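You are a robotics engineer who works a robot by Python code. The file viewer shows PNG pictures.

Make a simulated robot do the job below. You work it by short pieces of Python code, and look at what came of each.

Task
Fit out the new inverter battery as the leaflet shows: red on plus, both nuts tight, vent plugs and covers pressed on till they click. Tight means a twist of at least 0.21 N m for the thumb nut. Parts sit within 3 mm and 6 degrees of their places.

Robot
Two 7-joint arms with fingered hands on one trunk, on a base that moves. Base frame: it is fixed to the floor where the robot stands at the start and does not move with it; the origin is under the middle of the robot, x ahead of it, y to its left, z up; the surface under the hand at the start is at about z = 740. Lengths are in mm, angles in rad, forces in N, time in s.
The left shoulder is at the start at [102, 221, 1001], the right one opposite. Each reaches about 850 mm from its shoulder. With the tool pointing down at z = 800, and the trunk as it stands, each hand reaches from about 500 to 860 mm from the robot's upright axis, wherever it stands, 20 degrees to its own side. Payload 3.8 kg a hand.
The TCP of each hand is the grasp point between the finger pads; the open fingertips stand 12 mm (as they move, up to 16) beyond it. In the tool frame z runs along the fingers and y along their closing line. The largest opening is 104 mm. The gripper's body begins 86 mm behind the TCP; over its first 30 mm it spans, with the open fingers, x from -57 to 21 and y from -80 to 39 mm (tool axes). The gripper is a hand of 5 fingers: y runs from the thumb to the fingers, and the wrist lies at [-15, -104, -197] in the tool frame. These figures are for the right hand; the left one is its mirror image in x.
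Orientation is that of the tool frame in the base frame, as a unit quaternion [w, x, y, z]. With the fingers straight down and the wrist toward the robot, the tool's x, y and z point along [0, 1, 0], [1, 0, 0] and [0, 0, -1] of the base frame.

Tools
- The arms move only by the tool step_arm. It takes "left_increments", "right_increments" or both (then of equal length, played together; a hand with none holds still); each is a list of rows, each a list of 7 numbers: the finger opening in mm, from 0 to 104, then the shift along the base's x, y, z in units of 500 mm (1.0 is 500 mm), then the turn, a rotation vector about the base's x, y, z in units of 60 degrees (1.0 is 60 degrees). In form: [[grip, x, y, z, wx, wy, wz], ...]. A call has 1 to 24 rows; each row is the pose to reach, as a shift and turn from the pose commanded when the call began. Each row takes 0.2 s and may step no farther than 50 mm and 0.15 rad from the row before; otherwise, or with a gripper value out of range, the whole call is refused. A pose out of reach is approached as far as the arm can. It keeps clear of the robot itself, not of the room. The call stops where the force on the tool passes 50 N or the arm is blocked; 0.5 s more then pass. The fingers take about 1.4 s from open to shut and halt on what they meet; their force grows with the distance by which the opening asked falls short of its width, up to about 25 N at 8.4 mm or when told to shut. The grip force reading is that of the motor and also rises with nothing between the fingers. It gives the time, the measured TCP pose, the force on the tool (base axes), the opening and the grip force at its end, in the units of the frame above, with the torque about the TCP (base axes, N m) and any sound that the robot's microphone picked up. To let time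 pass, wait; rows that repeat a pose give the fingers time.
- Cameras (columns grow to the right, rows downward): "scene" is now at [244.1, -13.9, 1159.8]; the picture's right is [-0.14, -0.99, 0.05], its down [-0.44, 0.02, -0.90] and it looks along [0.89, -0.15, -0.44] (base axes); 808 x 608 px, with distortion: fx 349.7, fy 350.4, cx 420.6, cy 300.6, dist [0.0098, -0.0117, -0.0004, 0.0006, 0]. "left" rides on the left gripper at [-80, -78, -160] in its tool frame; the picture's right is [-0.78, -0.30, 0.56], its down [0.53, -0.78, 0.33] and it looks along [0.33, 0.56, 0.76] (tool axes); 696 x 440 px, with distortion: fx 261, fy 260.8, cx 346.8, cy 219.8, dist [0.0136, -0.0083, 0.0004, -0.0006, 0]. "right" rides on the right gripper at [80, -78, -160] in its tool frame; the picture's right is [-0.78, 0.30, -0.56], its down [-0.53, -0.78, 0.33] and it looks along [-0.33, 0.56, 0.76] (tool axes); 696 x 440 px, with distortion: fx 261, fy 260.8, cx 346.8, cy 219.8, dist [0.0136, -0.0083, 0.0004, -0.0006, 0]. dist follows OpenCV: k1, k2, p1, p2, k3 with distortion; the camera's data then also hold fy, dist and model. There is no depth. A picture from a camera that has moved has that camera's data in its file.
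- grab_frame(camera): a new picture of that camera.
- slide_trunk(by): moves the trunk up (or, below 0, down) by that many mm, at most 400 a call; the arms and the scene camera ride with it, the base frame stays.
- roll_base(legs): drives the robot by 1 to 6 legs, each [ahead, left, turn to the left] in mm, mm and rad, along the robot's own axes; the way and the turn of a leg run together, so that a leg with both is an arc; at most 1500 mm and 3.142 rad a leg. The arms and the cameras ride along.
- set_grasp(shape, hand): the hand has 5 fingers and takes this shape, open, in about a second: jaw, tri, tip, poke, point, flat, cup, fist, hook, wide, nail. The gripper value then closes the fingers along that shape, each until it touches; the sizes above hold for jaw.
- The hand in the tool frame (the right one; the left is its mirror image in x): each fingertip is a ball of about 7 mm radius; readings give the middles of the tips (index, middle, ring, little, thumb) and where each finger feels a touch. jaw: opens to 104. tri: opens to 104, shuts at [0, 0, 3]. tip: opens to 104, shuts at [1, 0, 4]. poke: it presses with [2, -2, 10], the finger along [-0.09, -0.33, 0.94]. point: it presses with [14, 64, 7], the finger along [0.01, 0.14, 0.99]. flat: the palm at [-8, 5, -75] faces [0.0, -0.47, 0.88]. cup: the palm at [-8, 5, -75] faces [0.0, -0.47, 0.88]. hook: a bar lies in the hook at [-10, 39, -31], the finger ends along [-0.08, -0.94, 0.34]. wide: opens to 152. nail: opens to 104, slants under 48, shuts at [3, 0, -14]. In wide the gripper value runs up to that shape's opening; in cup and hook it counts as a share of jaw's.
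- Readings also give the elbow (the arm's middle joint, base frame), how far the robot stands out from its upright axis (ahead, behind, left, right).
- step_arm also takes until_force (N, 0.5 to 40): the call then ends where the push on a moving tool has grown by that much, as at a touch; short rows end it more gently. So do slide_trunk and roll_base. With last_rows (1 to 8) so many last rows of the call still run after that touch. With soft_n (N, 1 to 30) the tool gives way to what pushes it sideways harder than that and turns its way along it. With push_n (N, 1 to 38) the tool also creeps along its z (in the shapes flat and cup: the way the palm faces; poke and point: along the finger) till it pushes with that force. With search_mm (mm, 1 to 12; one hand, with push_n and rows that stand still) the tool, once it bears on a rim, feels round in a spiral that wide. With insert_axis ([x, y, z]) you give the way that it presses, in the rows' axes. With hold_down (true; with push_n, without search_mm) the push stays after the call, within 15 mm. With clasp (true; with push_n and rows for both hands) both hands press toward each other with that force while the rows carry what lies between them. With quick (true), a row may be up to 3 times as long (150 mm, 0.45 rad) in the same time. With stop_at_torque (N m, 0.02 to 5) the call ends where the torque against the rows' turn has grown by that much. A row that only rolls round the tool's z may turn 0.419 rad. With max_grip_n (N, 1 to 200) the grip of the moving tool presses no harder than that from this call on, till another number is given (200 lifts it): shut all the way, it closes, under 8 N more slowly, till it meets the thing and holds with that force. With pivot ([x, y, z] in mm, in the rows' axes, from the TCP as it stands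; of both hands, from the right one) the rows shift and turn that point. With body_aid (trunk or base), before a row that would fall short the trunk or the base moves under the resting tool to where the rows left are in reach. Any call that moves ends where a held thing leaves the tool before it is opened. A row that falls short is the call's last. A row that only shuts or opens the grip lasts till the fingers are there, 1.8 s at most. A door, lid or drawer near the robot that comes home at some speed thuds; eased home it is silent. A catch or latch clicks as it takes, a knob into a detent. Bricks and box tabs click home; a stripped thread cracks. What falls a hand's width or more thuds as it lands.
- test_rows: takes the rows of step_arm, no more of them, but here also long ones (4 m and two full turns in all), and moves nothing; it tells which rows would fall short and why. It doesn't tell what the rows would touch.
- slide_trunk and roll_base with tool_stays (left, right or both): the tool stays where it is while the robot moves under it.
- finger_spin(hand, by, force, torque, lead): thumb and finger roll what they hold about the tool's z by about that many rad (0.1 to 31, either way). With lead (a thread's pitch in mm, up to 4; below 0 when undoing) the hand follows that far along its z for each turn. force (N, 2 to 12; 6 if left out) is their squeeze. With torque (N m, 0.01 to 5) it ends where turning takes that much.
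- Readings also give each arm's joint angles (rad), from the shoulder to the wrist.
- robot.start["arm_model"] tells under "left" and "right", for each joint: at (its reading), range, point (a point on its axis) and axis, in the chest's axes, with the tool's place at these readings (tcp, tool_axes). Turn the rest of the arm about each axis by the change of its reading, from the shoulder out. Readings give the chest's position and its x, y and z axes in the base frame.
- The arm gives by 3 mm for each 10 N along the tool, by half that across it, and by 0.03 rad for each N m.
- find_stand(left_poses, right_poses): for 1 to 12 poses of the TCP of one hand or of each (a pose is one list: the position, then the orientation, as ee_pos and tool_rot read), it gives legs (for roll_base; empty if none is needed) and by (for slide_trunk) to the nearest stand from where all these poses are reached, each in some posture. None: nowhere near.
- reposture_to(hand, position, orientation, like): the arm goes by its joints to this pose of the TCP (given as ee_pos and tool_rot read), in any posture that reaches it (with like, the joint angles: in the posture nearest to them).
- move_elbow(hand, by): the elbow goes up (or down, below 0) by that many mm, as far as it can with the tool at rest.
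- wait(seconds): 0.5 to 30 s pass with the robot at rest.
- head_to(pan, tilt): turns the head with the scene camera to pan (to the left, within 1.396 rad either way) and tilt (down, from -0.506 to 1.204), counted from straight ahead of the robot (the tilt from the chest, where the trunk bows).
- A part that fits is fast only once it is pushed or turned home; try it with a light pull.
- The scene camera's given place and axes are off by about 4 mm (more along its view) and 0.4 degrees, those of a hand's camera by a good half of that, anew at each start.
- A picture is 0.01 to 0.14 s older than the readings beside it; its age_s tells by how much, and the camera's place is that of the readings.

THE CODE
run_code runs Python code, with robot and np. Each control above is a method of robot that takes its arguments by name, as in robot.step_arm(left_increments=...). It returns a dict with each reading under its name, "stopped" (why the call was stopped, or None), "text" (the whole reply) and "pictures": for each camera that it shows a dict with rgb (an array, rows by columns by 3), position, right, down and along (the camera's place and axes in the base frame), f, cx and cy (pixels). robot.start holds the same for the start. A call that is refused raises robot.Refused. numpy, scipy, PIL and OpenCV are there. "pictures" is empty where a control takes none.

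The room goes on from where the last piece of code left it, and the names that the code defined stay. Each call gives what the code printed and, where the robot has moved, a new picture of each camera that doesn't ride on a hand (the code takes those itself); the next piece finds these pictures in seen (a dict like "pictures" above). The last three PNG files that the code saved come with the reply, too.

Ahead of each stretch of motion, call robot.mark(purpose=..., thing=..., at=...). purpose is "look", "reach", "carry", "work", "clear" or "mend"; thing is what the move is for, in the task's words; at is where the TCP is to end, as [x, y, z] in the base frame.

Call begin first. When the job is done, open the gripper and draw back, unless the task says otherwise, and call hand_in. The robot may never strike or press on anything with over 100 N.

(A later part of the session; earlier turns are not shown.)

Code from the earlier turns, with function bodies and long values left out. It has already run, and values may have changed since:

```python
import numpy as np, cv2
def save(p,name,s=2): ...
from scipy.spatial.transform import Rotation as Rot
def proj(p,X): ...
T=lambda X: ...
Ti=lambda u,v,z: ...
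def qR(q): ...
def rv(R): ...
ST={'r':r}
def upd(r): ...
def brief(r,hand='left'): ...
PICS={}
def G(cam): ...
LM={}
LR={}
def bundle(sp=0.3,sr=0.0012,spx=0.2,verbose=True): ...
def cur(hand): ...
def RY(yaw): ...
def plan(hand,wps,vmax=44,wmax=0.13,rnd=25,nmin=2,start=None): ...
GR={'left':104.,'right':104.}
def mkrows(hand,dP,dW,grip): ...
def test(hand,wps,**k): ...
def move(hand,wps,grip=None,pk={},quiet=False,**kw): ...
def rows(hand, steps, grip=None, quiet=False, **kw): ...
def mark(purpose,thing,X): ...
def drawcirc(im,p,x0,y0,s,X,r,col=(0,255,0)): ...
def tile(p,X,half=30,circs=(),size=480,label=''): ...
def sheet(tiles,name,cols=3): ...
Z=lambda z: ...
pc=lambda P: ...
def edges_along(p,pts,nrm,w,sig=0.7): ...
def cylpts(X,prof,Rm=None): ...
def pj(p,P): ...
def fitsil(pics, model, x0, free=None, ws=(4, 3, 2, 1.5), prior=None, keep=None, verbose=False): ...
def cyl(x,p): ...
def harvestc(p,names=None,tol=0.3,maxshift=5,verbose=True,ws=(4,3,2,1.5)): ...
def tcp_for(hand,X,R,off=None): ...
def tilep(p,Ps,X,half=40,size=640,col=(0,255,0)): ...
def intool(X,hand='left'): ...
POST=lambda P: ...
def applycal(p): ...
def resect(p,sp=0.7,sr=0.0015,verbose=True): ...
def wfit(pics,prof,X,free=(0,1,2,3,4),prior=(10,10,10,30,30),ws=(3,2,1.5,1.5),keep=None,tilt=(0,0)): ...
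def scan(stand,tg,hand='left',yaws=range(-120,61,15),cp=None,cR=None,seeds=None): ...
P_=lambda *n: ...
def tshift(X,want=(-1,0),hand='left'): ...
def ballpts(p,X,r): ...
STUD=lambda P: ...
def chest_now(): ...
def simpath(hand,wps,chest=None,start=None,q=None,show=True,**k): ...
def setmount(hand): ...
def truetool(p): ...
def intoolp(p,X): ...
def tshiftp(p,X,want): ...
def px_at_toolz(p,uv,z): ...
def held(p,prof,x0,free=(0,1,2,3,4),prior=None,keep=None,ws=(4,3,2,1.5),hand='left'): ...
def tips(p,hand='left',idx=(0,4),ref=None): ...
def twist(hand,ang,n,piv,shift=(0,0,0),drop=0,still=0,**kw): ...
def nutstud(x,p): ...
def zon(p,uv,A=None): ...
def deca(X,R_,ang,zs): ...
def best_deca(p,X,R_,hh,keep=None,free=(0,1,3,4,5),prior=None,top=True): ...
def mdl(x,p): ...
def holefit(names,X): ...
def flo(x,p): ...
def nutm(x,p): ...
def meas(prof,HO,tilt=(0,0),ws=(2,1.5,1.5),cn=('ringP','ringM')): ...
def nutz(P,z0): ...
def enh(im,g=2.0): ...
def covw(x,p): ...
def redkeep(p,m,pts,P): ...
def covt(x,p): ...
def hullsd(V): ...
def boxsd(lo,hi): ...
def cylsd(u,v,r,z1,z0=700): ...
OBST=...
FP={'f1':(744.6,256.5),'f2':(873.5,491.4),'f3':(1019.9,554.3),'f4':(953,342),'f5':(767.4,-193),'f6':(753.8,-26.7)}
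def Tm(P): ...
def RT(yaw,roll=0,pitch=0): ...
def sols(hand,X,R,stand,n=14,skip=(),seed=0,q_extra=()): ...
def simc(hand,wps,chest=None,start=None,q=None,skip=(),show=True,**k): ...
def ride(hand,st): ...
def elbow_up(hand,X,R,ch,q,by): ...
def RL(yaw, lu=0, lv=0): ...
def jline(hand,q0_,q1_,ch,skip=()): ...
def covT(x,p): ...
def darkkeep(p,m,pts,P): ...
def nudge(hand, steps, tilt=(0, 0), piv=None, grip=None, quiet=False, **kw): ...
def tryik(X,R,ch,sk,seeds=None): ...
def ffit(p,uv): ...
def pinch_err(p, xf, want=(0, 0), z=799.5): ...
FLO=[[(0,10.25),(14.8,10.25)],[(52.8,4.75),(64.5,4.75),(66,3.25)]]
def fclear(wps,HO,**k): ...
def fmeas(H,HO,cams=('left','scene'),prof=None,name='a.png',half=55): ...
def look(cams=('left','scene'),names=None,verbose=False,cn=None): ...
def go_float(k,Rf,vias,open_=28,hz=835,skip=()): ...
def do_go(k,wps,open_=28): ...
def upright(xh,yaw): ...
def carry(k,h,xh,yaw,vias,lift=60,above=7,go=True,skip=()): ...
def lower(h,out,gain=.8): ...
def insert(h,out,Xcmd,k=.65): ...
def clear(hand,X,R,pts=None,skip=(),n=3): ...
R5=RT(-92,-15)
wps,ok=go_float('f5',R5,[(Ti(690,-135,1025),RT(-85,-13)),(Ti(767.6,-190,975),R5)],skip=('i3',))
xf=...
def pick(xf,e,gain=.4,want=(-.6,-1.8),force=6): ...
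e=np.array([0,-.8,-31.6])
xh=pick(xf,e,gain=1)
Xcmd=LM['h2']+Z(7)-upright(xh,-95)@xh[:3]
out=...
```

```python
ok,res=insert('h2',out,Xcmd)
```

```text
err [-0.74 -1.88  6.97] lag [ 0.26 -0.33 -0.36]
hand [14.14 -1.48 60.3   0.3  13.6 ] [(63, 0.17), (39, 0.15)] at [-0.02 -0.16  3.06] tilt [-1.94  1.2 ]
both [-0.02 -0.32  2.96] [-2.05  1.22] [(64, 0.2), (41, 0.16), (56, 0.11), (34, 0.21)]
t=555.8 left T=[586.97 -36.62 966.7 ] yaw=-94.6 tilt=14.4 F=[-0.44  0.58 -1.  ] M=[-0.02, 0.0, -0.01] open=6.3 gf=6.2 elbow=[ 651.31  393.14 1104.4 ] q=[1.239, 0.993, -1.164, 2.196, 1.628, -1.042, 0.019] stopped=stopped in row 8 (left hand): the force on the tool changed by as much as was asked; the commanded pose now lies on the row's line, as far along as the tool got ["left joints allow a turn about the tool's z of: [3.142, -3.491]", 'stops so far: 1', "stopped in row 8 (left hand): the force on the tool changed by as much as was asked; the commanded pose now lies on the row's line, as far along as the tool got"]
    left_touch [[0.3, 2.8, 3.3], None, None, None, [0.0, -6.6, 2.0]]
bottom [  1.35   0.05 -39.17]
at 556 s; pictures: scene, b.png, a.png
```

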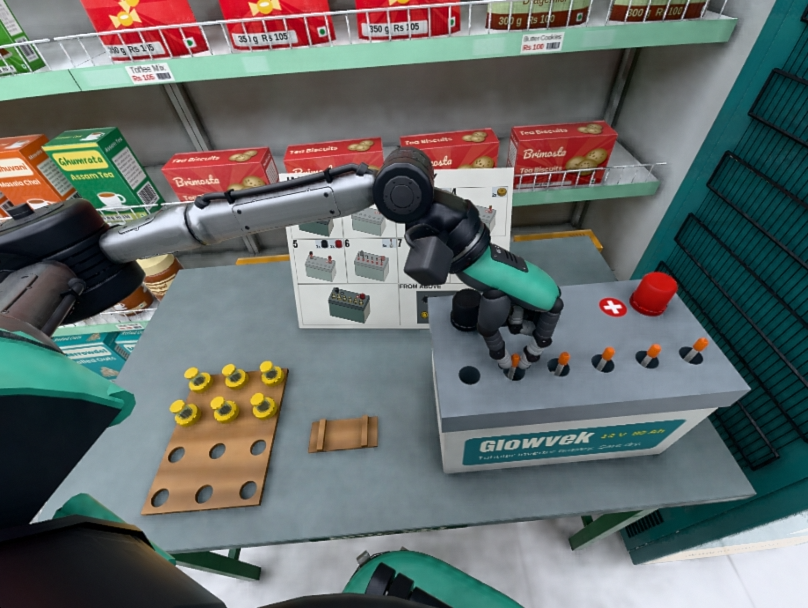

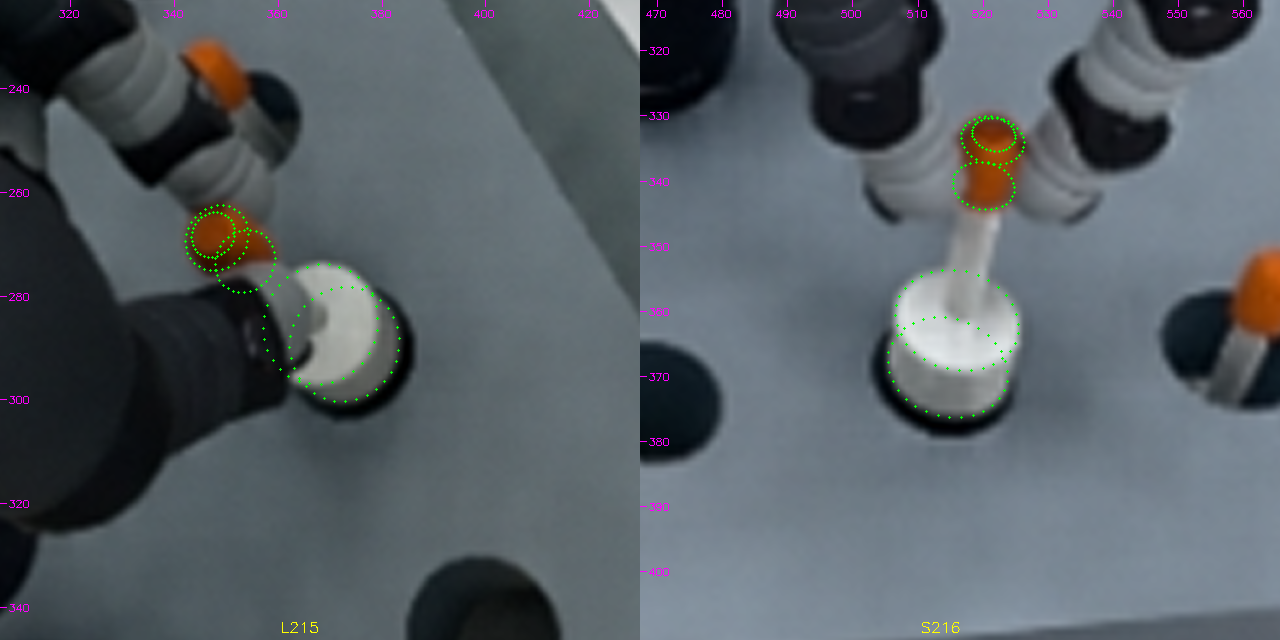

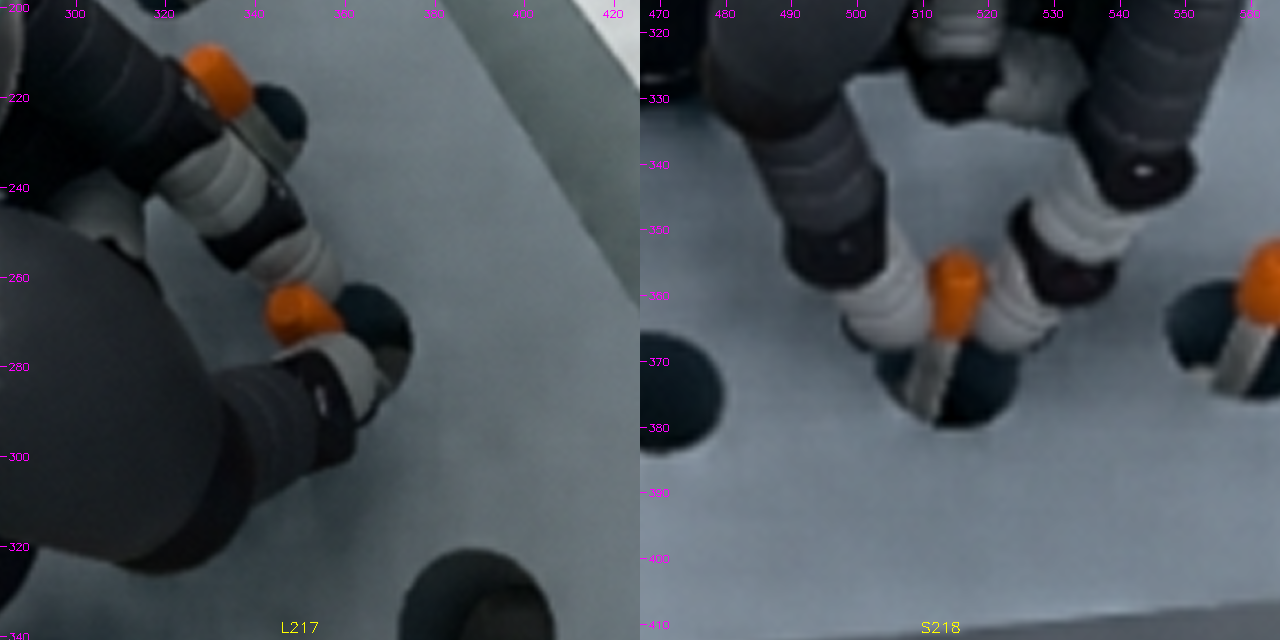

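```python
R6=RT(-100,-14)
wps,ok=go_float('f6',R6,[(Ti(665,-38,1035),None),(Ti(748,-28,1000),R6),(Ti(754,-27,940),R6)],skip=('i2',))
simc('left',wps+[(Ti(*FP['f6'],803),R6)],skip=('i2','f6','i3'),rnd=25)
if ok: xf,e,Lp,Sp=do_go('f6',wps,open_=27); save(Lp,'b.png',1.5)
```

```text
n=11 err 0.2 q4max 2.19 [(21, 'i3', 'tip', 0), (25, 'batt', 'fing', 7), (28, 'minus', 'tip', 2), (51, 'leaf', 'fing', 10)] q [ 1.12  0.77 -1.18  1.42  1.8  -1.14 -0.74] elbow [ 655.  340. 1060.]
test 11 every row is in reach
left fingertips at the last pose, as now bent (base frame): [[685.0, -303.0, 798.0], [711.0, -307.0, 857.0], [728.0, -315.0, 858.0], [739.0, -320.0, 861.0], [697.0, -287.0, 799.0]]
   n=11 err 0.0 q4max 2.19 [(25, 'batt', 'fing', 7), (26, 'minus', 'tip', 3), (35, 'leaf', 'fing', 10), (52, 'table', 'tip', 10)] q [ 1.08  0.74 -1.19  1.36  1.79 -1.1  -0.8 ] elbow [ 652.  334. 1048.]
open 25.7 None
t=560.3 left T=[752.23 -26.89 833.3 ] yaw=-99.7 tilt=14.0 F=[-0.54 -0.53 -0.5 ] M=[-0.01, -0.02, 0.03] open=25.7 gf=0.0 elbow=[ 654.68  342.96 1059.7 ] q=[1.112, 0.775, -1.175, 1.426, 1.796, -1.133, -0.738] stopped=None ["left joints allow a turn about the tool's z of: [1.222, -3.665]", 'stops so far: 1']
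[754.34 -26.5 ] [(55, 0.2), (32, 0.35)] err [  3.32  -0.63 -31.52] cmd-based [  0.   -0.  -31.9]
at 560 s; pictures: scene, a.png, b.png
```

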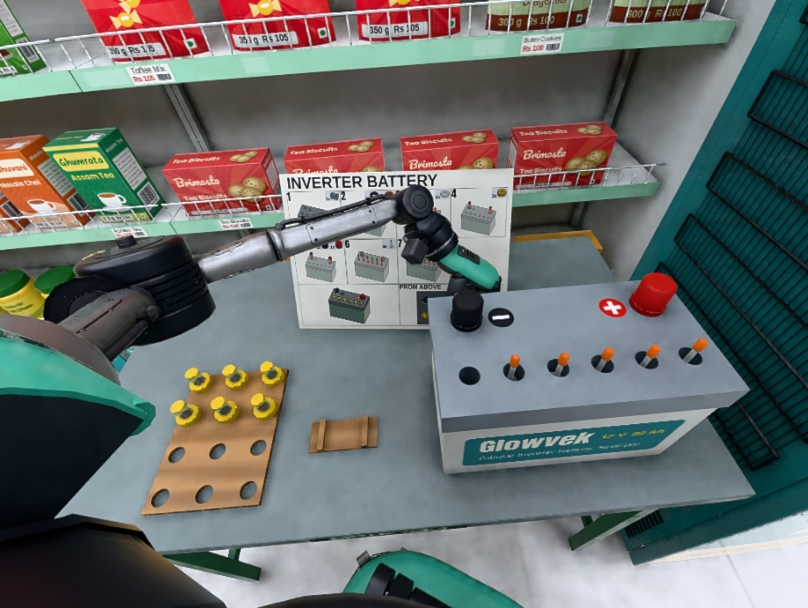

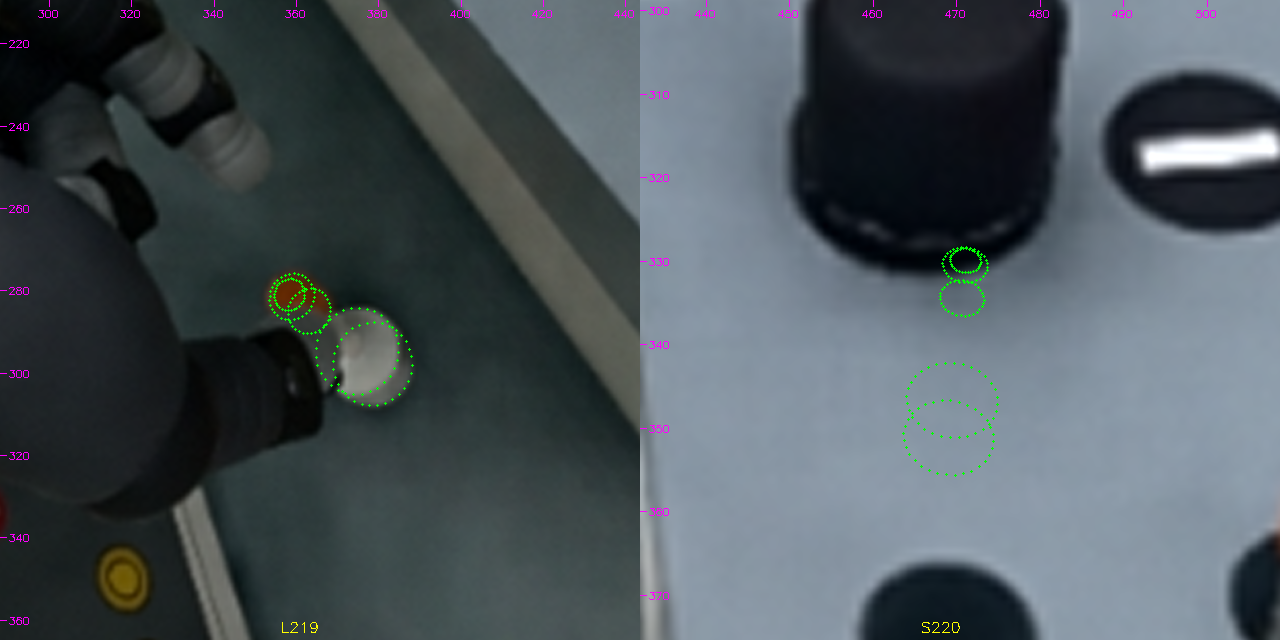

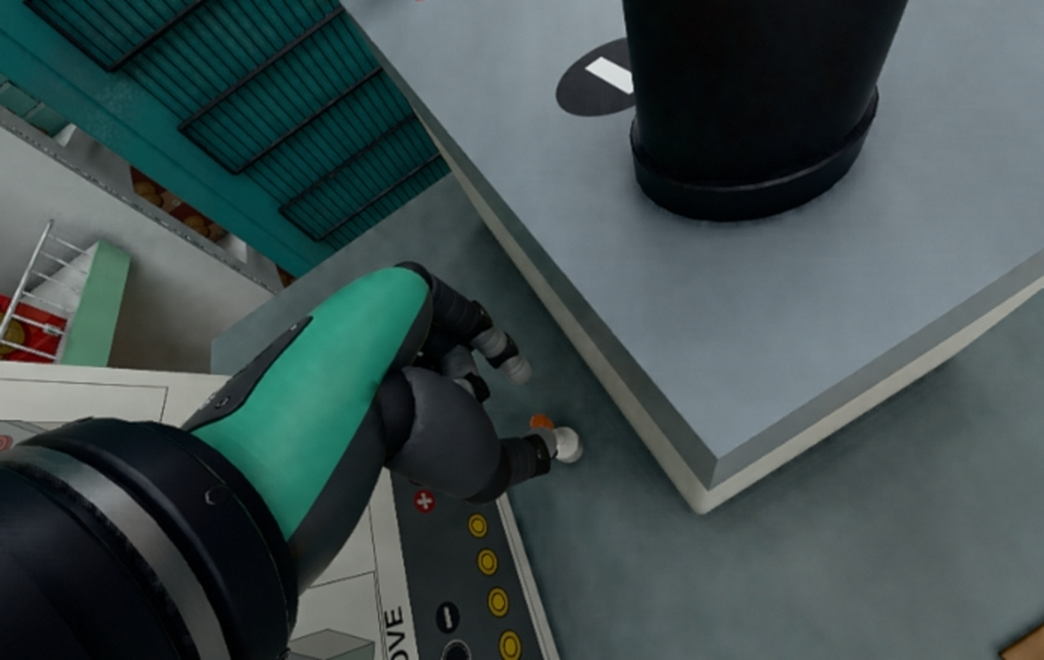

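```python
xh=pick(xf,np.array([2.2,-1.0,-31.7]),gain=1)
```

```text
F [-0.4, -0.3, 0.5] None
[754.06 -25.43] [(60, 0.16), (43, 0.17)] err [ 0.18  0.65 -0.19]
t=563.4 left T=[753.51 -27.69 803.8 ] yaw=-99.7 tilt=14.0 F=[0.78 0.2  0.6 ] M=[0.01, -0.02, -0.01] open=4.5 gf=6.1 elbow=[ 648.27  335.43 1048.3 ] q=[1.07, 0.737, -1.176, 1.354, 1.787, -1.105, -0.801] stopped=None ["left joints allow a turn about the tool's z of: [1.047, -3.491]", 'stops so far: 1']
    left_touch [[0.0, 3.1, 3.6], None, None, None, [-0.2, -6.7, 3.4]]
held [15.02 -2.78 61.22  1.44 14.49] [(65, 0.19), (39, 0.34)]
at 563 s; pictures: scene, a.png
```

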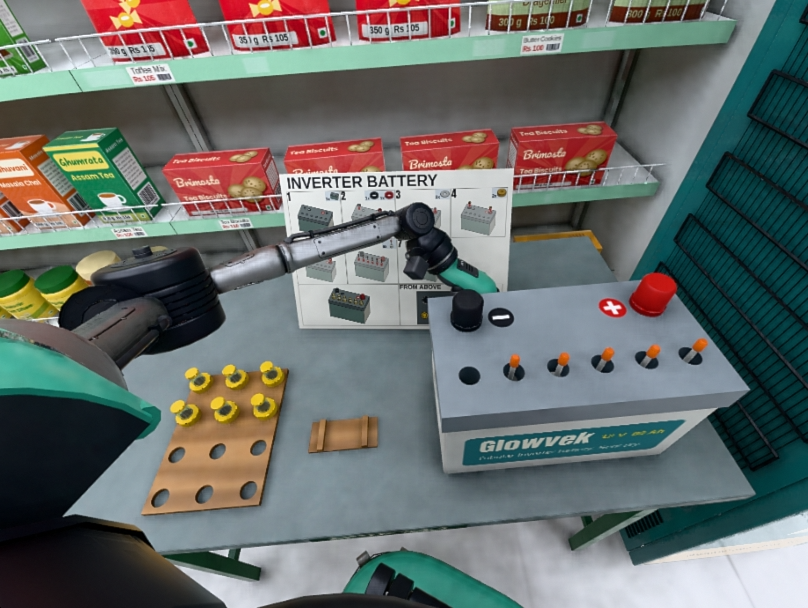

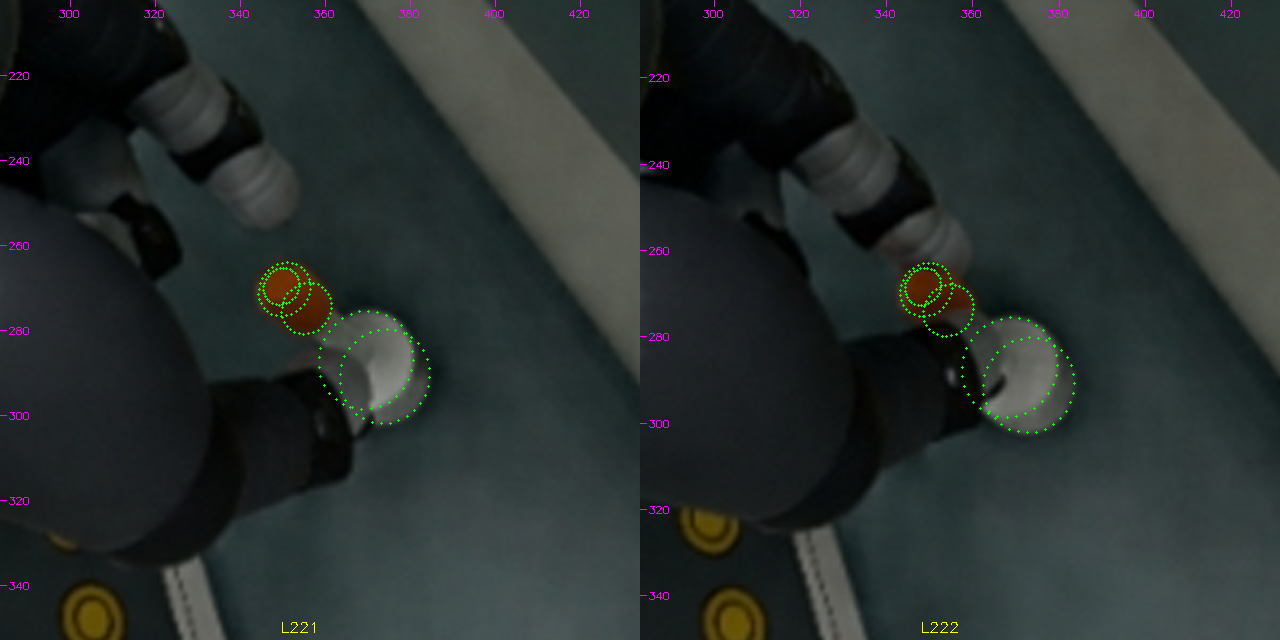

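```python
OBST.pop('f6')
for yaw in (-100,-110,-120):
    Xcmd=LM['h1']+Z(7)-upright(xh,yaw)@xh[:3]; print(yaw,clear('left',Xcmd-Z(47),upright(xh,yaw),skip=('batt',)))
yaw=-110; Xcmd=LM['h1']+Z(7)-upright(xh,yaw)@xh[:3]
out=carry('f6','h1',xh,yaw,[(Ti(752,-25,985),None),(Ti(715,-12,1072),upright(xh,-105)),(Ti(625,8,1076),upright(xh,yaw))],lift=70)
```

```text
-100 [(6, 'minus', 'fing'), (11, 'i2', 'fing'), (56, 'i3', 'fing')]
-110 [(7, 'minus', 'fing'), (13, 'i2', 'fing'), (58, 'i3', 'fing')]
-120 [(11, 'minus', 'fing'), (17, 'i2', 'fing'), (59, 'i3', 'fing')]
   n=12 err 0.0 q4max 2.17 [(24, 'batt', 'fing', 2), (36, 'minus', 'cam', 0), (40, 'i2', 'tip', 11), (45, 'leaf', 'fing', 0)] q [ 1.26  1.05 -1.03  2.17  1.94 -1.26 -0.3 ] elbow [ 646.  411. 1119.]
   held part [(1, 'batt', 11), (14, 'table', 0), (17, 'minus', 7), (35, 'i2', 10), (48, 'leaf', 0)]
test 13 every row is in reach
left fingertips at the last pose, as now bent (base frame): [[545.0, -204.0, 960.0], [570.0, -212.0, 1017.0], [585.0, -221.0, 1019.0], [596.0, -228.0, 1021.0], [559.0, -190.0, 960.0]]
t=566.3 left T=[ 587.11   12.78 1013.7 ] yaw=-110.0 tilt=14.7 F=[ 1.02 -0.14 -0.3 ] M=[0.01, 0.01, 0.01] open=6.1 gf=3.1 elbow=[ 651.12  408.83 1119.2 ] q=[1.271, 1.051, -1.033, 2.164, 1.944, -1.274, -0.295] stopped=None ["left joints allow a turn about the tool's z of: [2.793, -3.665]", 'stops so far: 1']
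    left_touch [[0.1, 3.8, 4.5], None, None, None, [-0.7, -7.1, 2.8]]
L223 no landmarks
hand [14.82 -4.68 61.22  3.07 14.16] [(63, 0.18), (40, 0.12)] at [2.08 3.07 7.25] tilt [ 2.16 -0.  ]
both [1.97 3.08 7.11] [1.97 0.14] [(64, 0.19), (40, 0.15), (56, 0.1), (33, 0.23)]
at 566 s; pictures: scene, a.png
```

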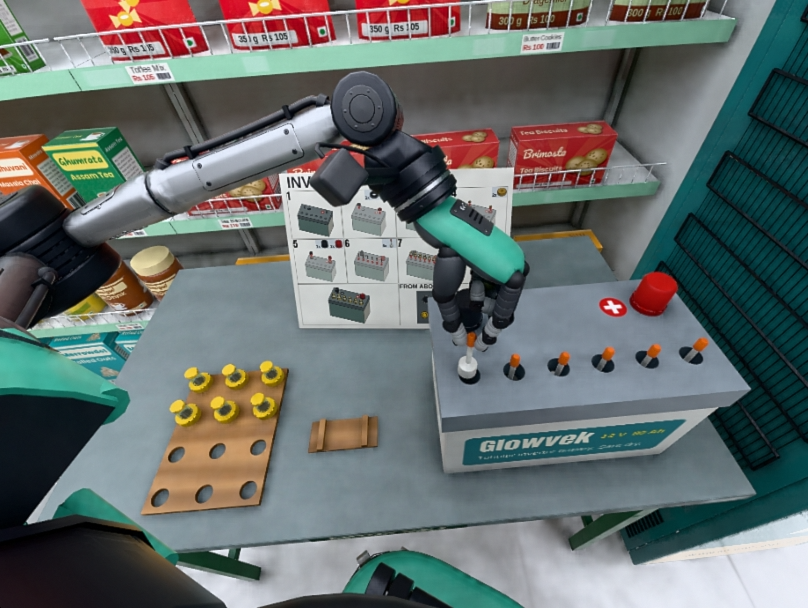

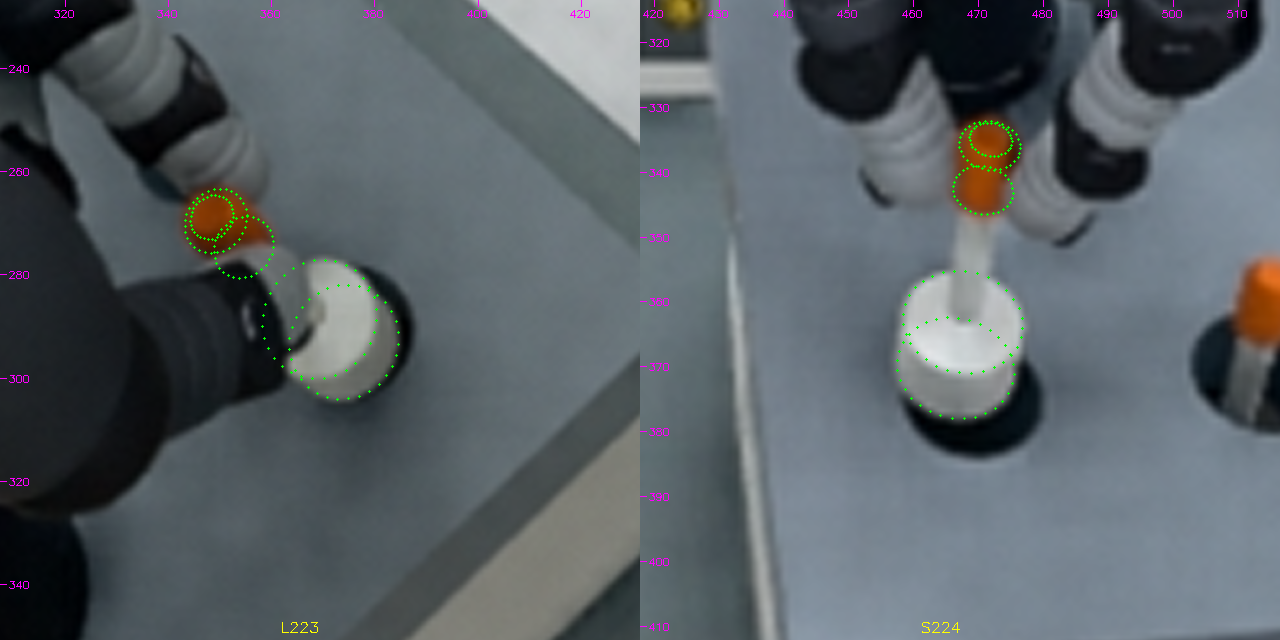

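```python
ok,res=insert('h1',out,Xcmd)
```

```text
err [2.03 3.07 7.18] lag [ 1.93  0.45 -0.15]
L225 no landmarks
hand [14.81 -4.78 61.22  3.3  14.09] [(63, 0.11), (40, 0.13)] at [ 2.  -0.2  1.6] tilt [ 2.43 -0.04]
both [1.88 0.   1.7 ] [2.09 0.06] [(62, 0.17), (41, 0.22), (54, 0.31), (33, 0.25)]
t=570.0 left T=[583.7    9.42 968.5 ] yaw=-110.0 tilt=14.8 F=[-0.33  0.3   1.  ] M=[-0.01, -0.02, -0.01] open=6.2 gf=3.1 elbow=[ 642.91  412.3  1106.4 ] q=[1.18, 1.052, -1.08, 2.168, 1.857, -1.201, -0.342] stopped=stopped in row 8 (left hand): the force on the tool changed by as much as was asked; the commanded pose now lies on the row's line, as far along as the tool got ["left joints allow a turn about the tool's z of: [2.793, -3.665]", 'stops so far: 1', "stopped in row 8 (left hand): the force on the tool changed by as much as was asked; the commanded pose now lies on the row's line, as far along as the tool got"]
    left_touch [[0.8, 2.9, 4.3], None, None, None, [0.8, -7.2, 2.8]]
L227 no landmarks
bottom [  0.16   0.12 -40.14]
at 570 s; pictures: scene, b.png, a.png
```

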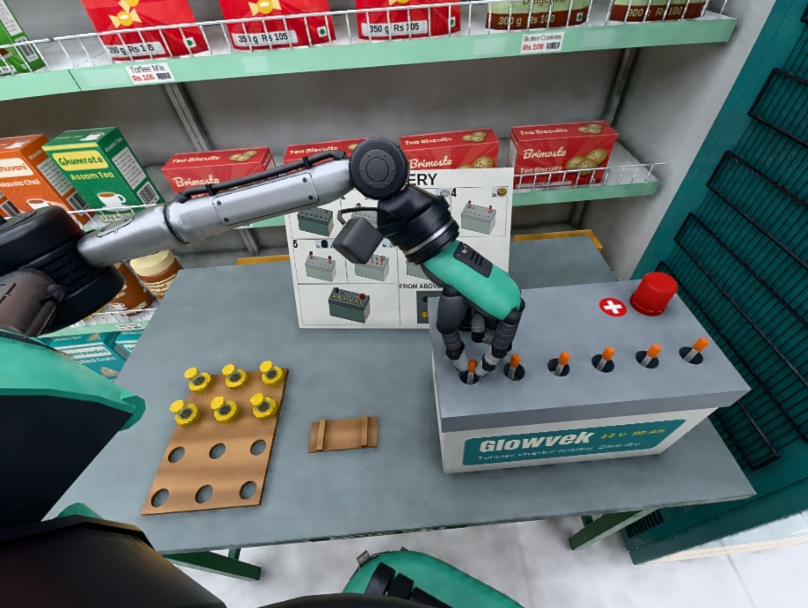

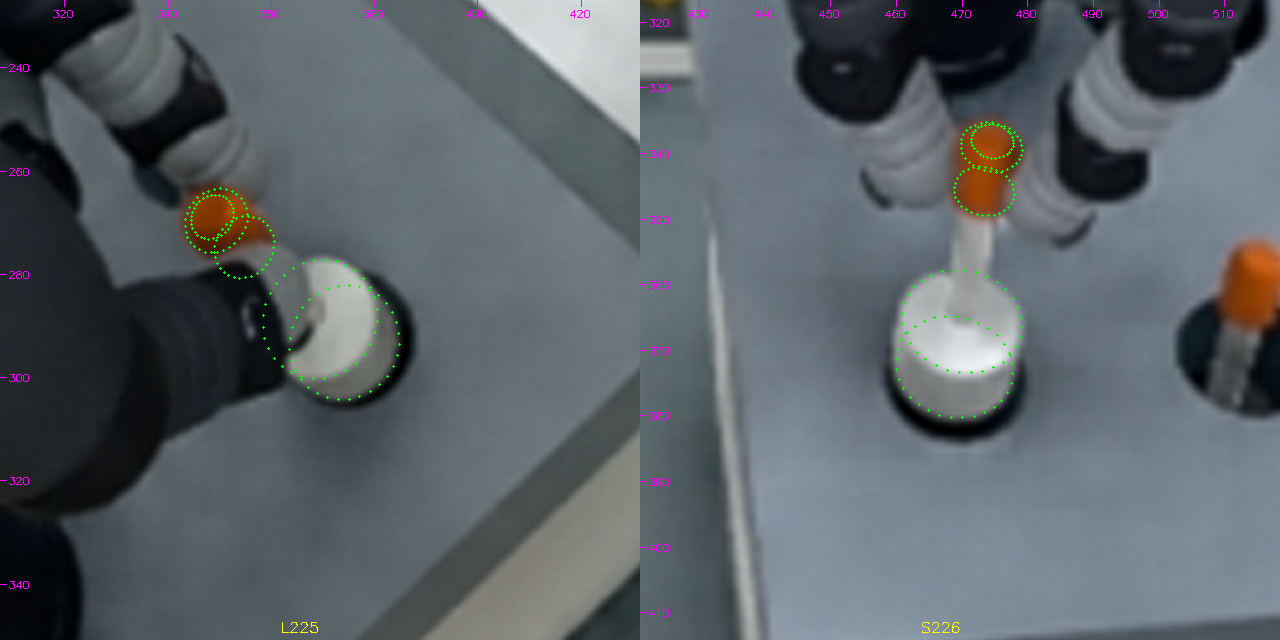

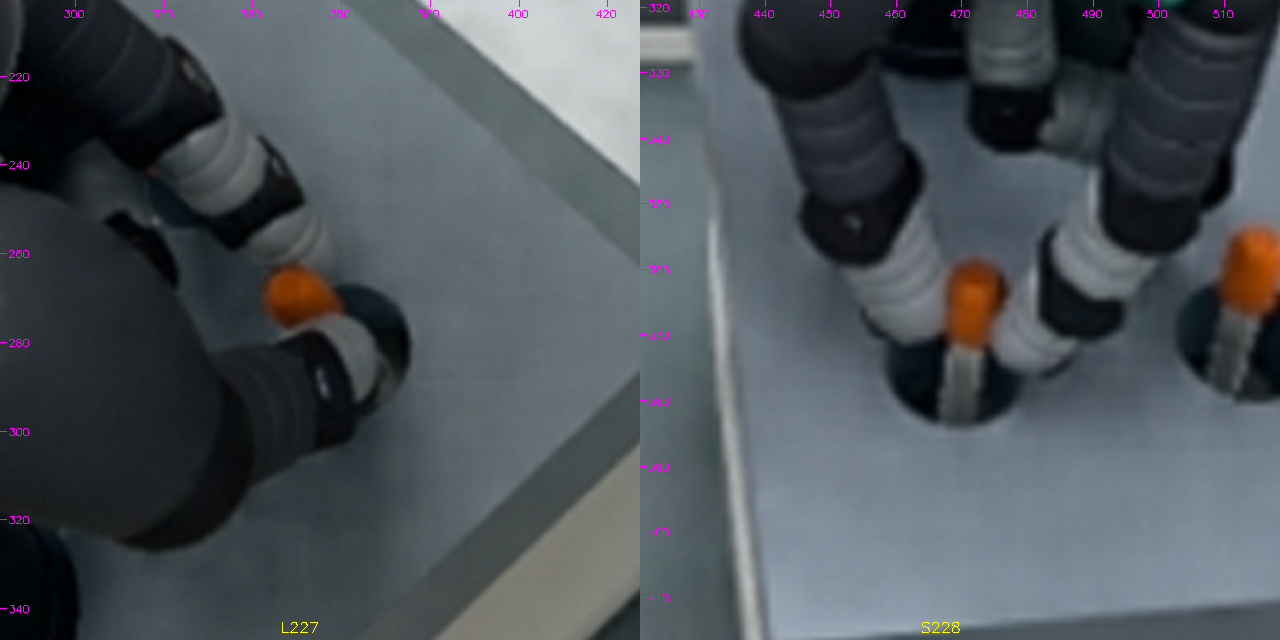

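```python
for k in LM:
    if k[0]=='p' and k[1] in '01': print(k,T(LM[k]),LR.get(k))
print({k:T(LM[k]) for k in LM if k[0]=='t'})
cands=[]
for n,p in PICS.items():
    for k in ('p00','p01','p02','p10','p11','p12'):
        X=LM[k]-Z(20); dist=np.dot(X-p['position'],p['along'])
        if dist<50: continue
        uv=proj(p,X); H_,W_=p['rgb'].shape[:2]
        if 30<uv[0]<W_-30 and 30<uv[1]<H_-30:
            v=X-p['position']; cands.append((round(p['f']/dist,2),n,k,round(np.degrees(np.arcsin(-v[2]/np.linalg.norm(v)))),np.round(uv)))
cands.sort(key=lambda c:-c[0]); print(cands[:14]); print([c for c in cands if c[3]<35][:10])
tl=[tile(PICS[n],LM[k]-Z(22),45,size=480) for _,n,k,_,_ in cands[:3]]+[tile(PICS[n],LM[k]-Z(22),45,size=480) for _,n,k,_,_ in [c for c in cands if c[3]<35][:2]]+[tile(Sp,LM['p00']-Z(22),45,size=480)]
sheet(tl,'a.png',3)
```

```text
p00 [666.76 338.57 789.41] None
p01 [666.72 403.64 789.43] None
p02 [667.19 468.54 789.43] None
p10 [728.39 338.64 789.44] None
p11 [728.87 403.41 789.43] None
p12 [728.89 468.43 789.43] None
{'t00': array([542.54, 338.86, 747.12]), 't01': array([542.71, 403.77, 747.12]), 't02': array([543.01, 468.78, 747.11]), 't10': array([604.54, 338.75, 747.12]), 't11': array([604.74, 403.64, 747.12]), 't12': array([604.94, 468.67, 747.12])}
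[(np.float64(4.32), 'L140', 'p01', 45, array([320., 158.])), (np.float64(4.31), 'L139', 'p01', 45, array([322., 163.])), (np.float64(3.7), 'L135', 'p00', 55, array([490., 385.])), (np.float64(3.7), 'L137', 'p00', 55, array([490., 385.])), (np.float64(2.62), 'L8', 'p01', 68, array([665., 235.])), (np.float64(2.51), 'L10', 'p01', 69, array([660., 238.])), (np.float64(2.51), 'L11', 'p01', 68, array([661., 231.])), (np.float64(2.33), 'L8', 'p02', 88, array([528., 342.])), (np.float64(2.28), 'L6', 'p02', 68, array([580., 207.])), (np.float64(2.25), 'L11', 'p02', 89, array([530., 334.])), (np.float64(2.24), 'L10', 'p02', 88, array([529., 340.])), (np.float64(2.22), 'L13', 'p01', 61, array([591., 164.])), (np.float64(2.08), 'L8', 'p10', 46, array([627.,  57.])), (np.float64(2.08), 'L182', 'p12', 80, array([607., 400.]))]
[(np.float64(1.39), 'L32', 'p10', 31, array([344., 254.])), (np.float64(1.33), 'L132', 'p00', 31, array([339., 409.])), (np.float64(1.29), 'L36', 'p11', 32, array([345., 116.])), (np.float64(1.26), 'L195', 'p12', 31, array([348., 248.])), (np.float64(1.24), 'L88', 'p02', 31, array([344.,  87.])), (np.float64(1.24), 'L193', 'p12', 31, array([354., 294.])), (np.float64(1.23), 'L87', 'p02', 31, array([344.,  88.])), (np.float64(1.22), 'L84', 'p01', 34, array([421.,  43.])), (np.float64(1.22), 'L89', 'p01', 34, array([417.,  47.])), (np.float64(1.2), 'L86', 'p02', 33, array([350.,  94.]))]
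at 570 s; pictures: a.png
```

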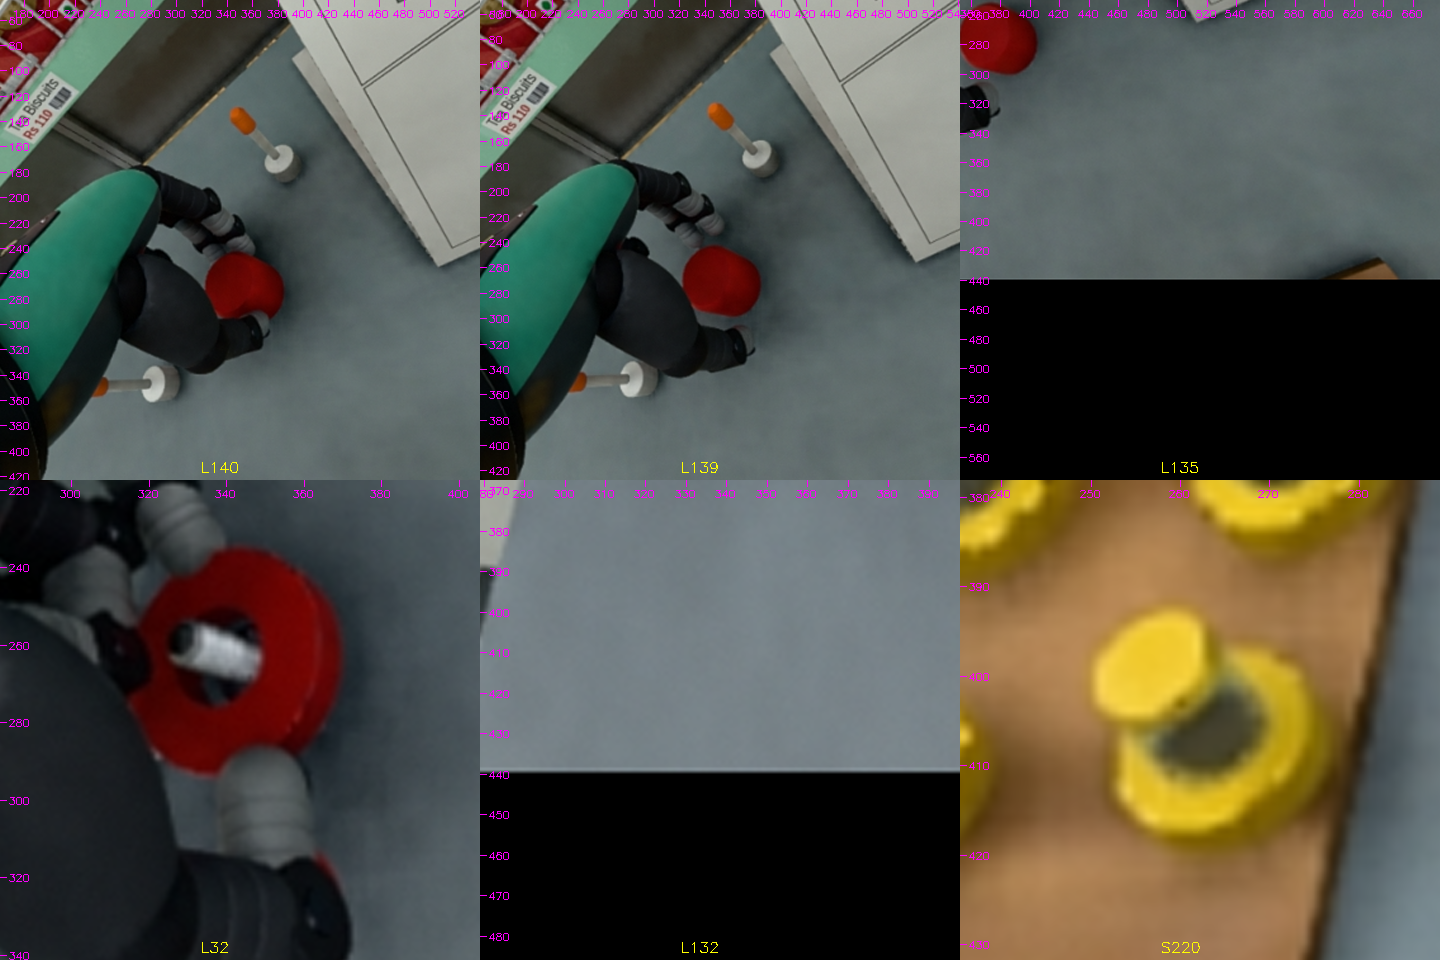

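```python
PL={k:T(LM[k]) for k in ('p00','p01','p02','p10','p11','p12')}
ch=chest_now()
for k in PL: print(k,[(y,tryik(Ti(*PL[k][:2],775),RY(y),ch,('table',k),[np.array([1.06,1.78,-1.58,2.11,1.45,-.34,-.15])])) for y in (-35,-50,-70,-90)])
X0,R=cur('left'); Rp_=RY(-55); Xh=Ti(*PL['p00'][:2],835)
wps=[(X0+Z(50),None),(Ti(625,130,1020),RT(-100,-6)),(Ti(667,310,920),RY(-70)),(Xh,Rp_)]
q,_=simc('left',wps,skip=('i1',),rnd=25); t=test('left',wps+[(Xh-Z(60),Rp_)],rnd=25)
```

```text
p00 [(-35, "ok q4=2.29 (19, 'p10', 'fing')"), (-50, "ok q4=2.21 (24, 'p01', 'thumb')"), (-70, "ok q4=2.09 (15, 'p01', 'thumb')"), (-90, "ok q4=1.98 (10, 'p01', 'thumb')")]
p01 [(-35, "ok q4=2.16 (19, 'p11', 'fing')"), (-50, "ok q4=2.07 (17, 'p00', 'fing')"), (-70, "ok q4=1.95 (9, 'p00', 'fing')"), (-90, "ok q4=1.85 (8, 'p00', 'fing')")]
p02 [(-35, "ok q4=1.99 (19, 'p12', 'fing')"), (-50, "ok q4=1.90 (18, 'p01', 'fing')"), (-70, "ok q4=1.77 (9, 'p01', 'fing')"), (-90, "ok q4=1.66 (8, 'p01', 'fing')")]
p10 [(-35, "ok q4=2.13 (13, 'p00', 'thumb')"), (-50, "ok q4=2.04 (20, 'p00', 'thumb')"), (-70, "ok q4=1.91 (14, 'p11', 'thumb')"), (-90, "ok q4=1.78 (9, 'p11', 'thumb')")]
p11 [(-35, "ok q4=2.01 (14, 'p01', 'thumb')"), (-50, "ok q4=1.91 (17, 'p10', 'fing')"), (-70, "ok q4=1.77 (9, 'p10', 'fing')"), (-90, "ok q4=1.64 (8, 'p10', 'fing')")]
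p12 [(-35, "ok q4=1.85 (13, 'p02', 'thumb')"), (-50, "ok q4=1.74 (17, 'p11', 'fing')"), (-70, "ok q4=1.59 (9, 'p11', 'fing')"), (-90, "ok q4=1.46 (8, 'p11', 'fing')")]
   n=13 err 0.1 q4max 2.43 [(20, 'i2', 'tip', 0), (25, 'minus', 'fing', 0), (30, 'batt', 'tip', 0), (34, 'p00', 'tip', 12)] q [ 1.04  2.19 -1.7   2.3   2.13 -0.28 -0.96] elbow [ 412.  554. 1257.]
test 14 every row is in reach
left fingertips at the last pose, as now bent (base frame): [[744.0, 68.0, 770.0], [751.0, 80.0, 828.0], [767.0, 87.0, 835.0], [777.0, 90.0, 841.0], [740.0, 87.0, 771.0]]
at 570 s; pictures: scene
```

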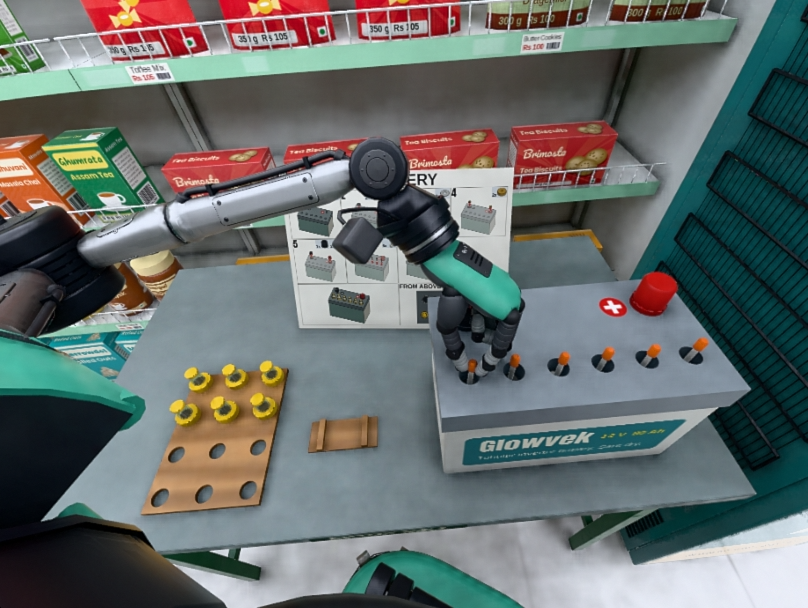

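```python
Rp_=RY(-52)
wps=[(X0+Z(50),None),(Ti(655,130,1020),RT(-100,-6)),(Ti(685,300,920),RY(-70)),(Xh,Rp_)]
q,_=simc('left',wps,skip=('i1',),rnd=25); t=test('left',wps+[(Xh-Z(60),Rp_)],rnd=25)
if 'every row' in t['text']:
    mark('clear','float',wps[0][0]); rows('left',[(0,0,0.3)],grip=26,quiet=True); print('open',ST['r']['left_opening'],ST['r'].get('left_touch'))
    mark('reach','vent plug',Xh-Z(60)); move('left',wps,pk=dict(rnd=25))
    r=upd(robot.set_grasp(shape='tri',hand='left')); brief(r); GR['left']=104
    FREE=['h1','h2','h3','h4','h5','h6','minus','plus','t00','t01','t02','t10','t11','t12']
    Lp,Sp=look(verbose=True); save(Lp,'a.png')
    sheet([tile(p,LM['p00']-Z(22),45,size=640) for p in (Lp,Sp)],'b.png')
```

```text
n=13 err 0.0 q4max 2.35 [(20, 'i2', 'tip', 0), (26, 'minus', 'fing', 0), (30, 'batt', 'tip', 0), (34, 'p00', 'tip', 12)] q [ 0.97  2.19 -1.67  2.31  2.11 -0.21 -0.89] elbow [ 416.  551. 1266.]
test 15 every row is in reach
left fingertips at the last pose, as now bent (base frame): [[744.0, 68.0, 770.0], [751.0, 80.0, 828.0], [766.0, 88.0, 835.0], [777.0, 92.0, 841.0], [740.0, 87.0, 771.0]]
open 25.7 None
t=574.8 left T=[667.3  338.63 833.8 ] yaw=-52.2 tilt=0.2 F=[0.73 0.61 0.3 ] M=[0.02, 0.0, 0.01] open=25.7 gf=0.1 elbow=[ 411.15  557.41 1263.4 ] q=[1.007, 2.187, -1.691, 2.311, 2.046, -0.225, -0.843] stopped=None ["left joints allow a turn about the tool's z of: [3.142, 0.0]", 'stops so far: 1']
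t=575.7 left T=[667.43 338.57 833.6 ] yaw=-52.2 tilt=0.2 F=[-0.22  0.02 -1.1 ] M=[-0.01, -0.01, 0.0] open=95.6 gf=0.1 elbow=[ 415.48  554.26 1264.5 ] q=[1.004, 2.187, -1.689, 2.311, 2.042, -0.223, -0.841] stopped=None ['stops so far: 1']
L229 t00:[ 0.6 -0.3] r12.5 e0.06; t10:[ 0.4 -0.4] r12.5 e0.06; t11:[ 0.5 -0.6] r12.5 e0.06
resect L229 3 [-0.01  0.11 -0.75] [-0.05  0.01 -0.02] rms 0.04
S230 h1:[0.4 0. ] r12.3 e0.09; h2:[0.2 0.1] r12.3 e0.11; h3:[0.2 0. ] r12.2 e0.10; h4:[ 0.2 -0.1] r12.3 e0.10; h5:[ 0.1 -0.2] r12.2 e0.10; h6:[ 0.1 -0.2] r12.3 e0.10; minus:[ 0.3 -0. ] r16.8 e0.10; plus:[ 0.3 -0.1] r16.6 e0.17; t00:[0.1 0.3] r12.5 e0.12; t01:[0.  0.4] r12.6 e0.09; t02:[0.  0.4] r12.5 e0.11; t10:[0.1 0.2] r12.4 e0.10; t11:[0.2 0.3] r12.4 e0.14; t12:[0.2 0.3] r12.4 e0.12
resect S230 14 [0.18 0.29 0.25] [ 0.01 -0.   -0.  ] rms 0.04
at 576 s; pictures: scene, a.png, b.png
```

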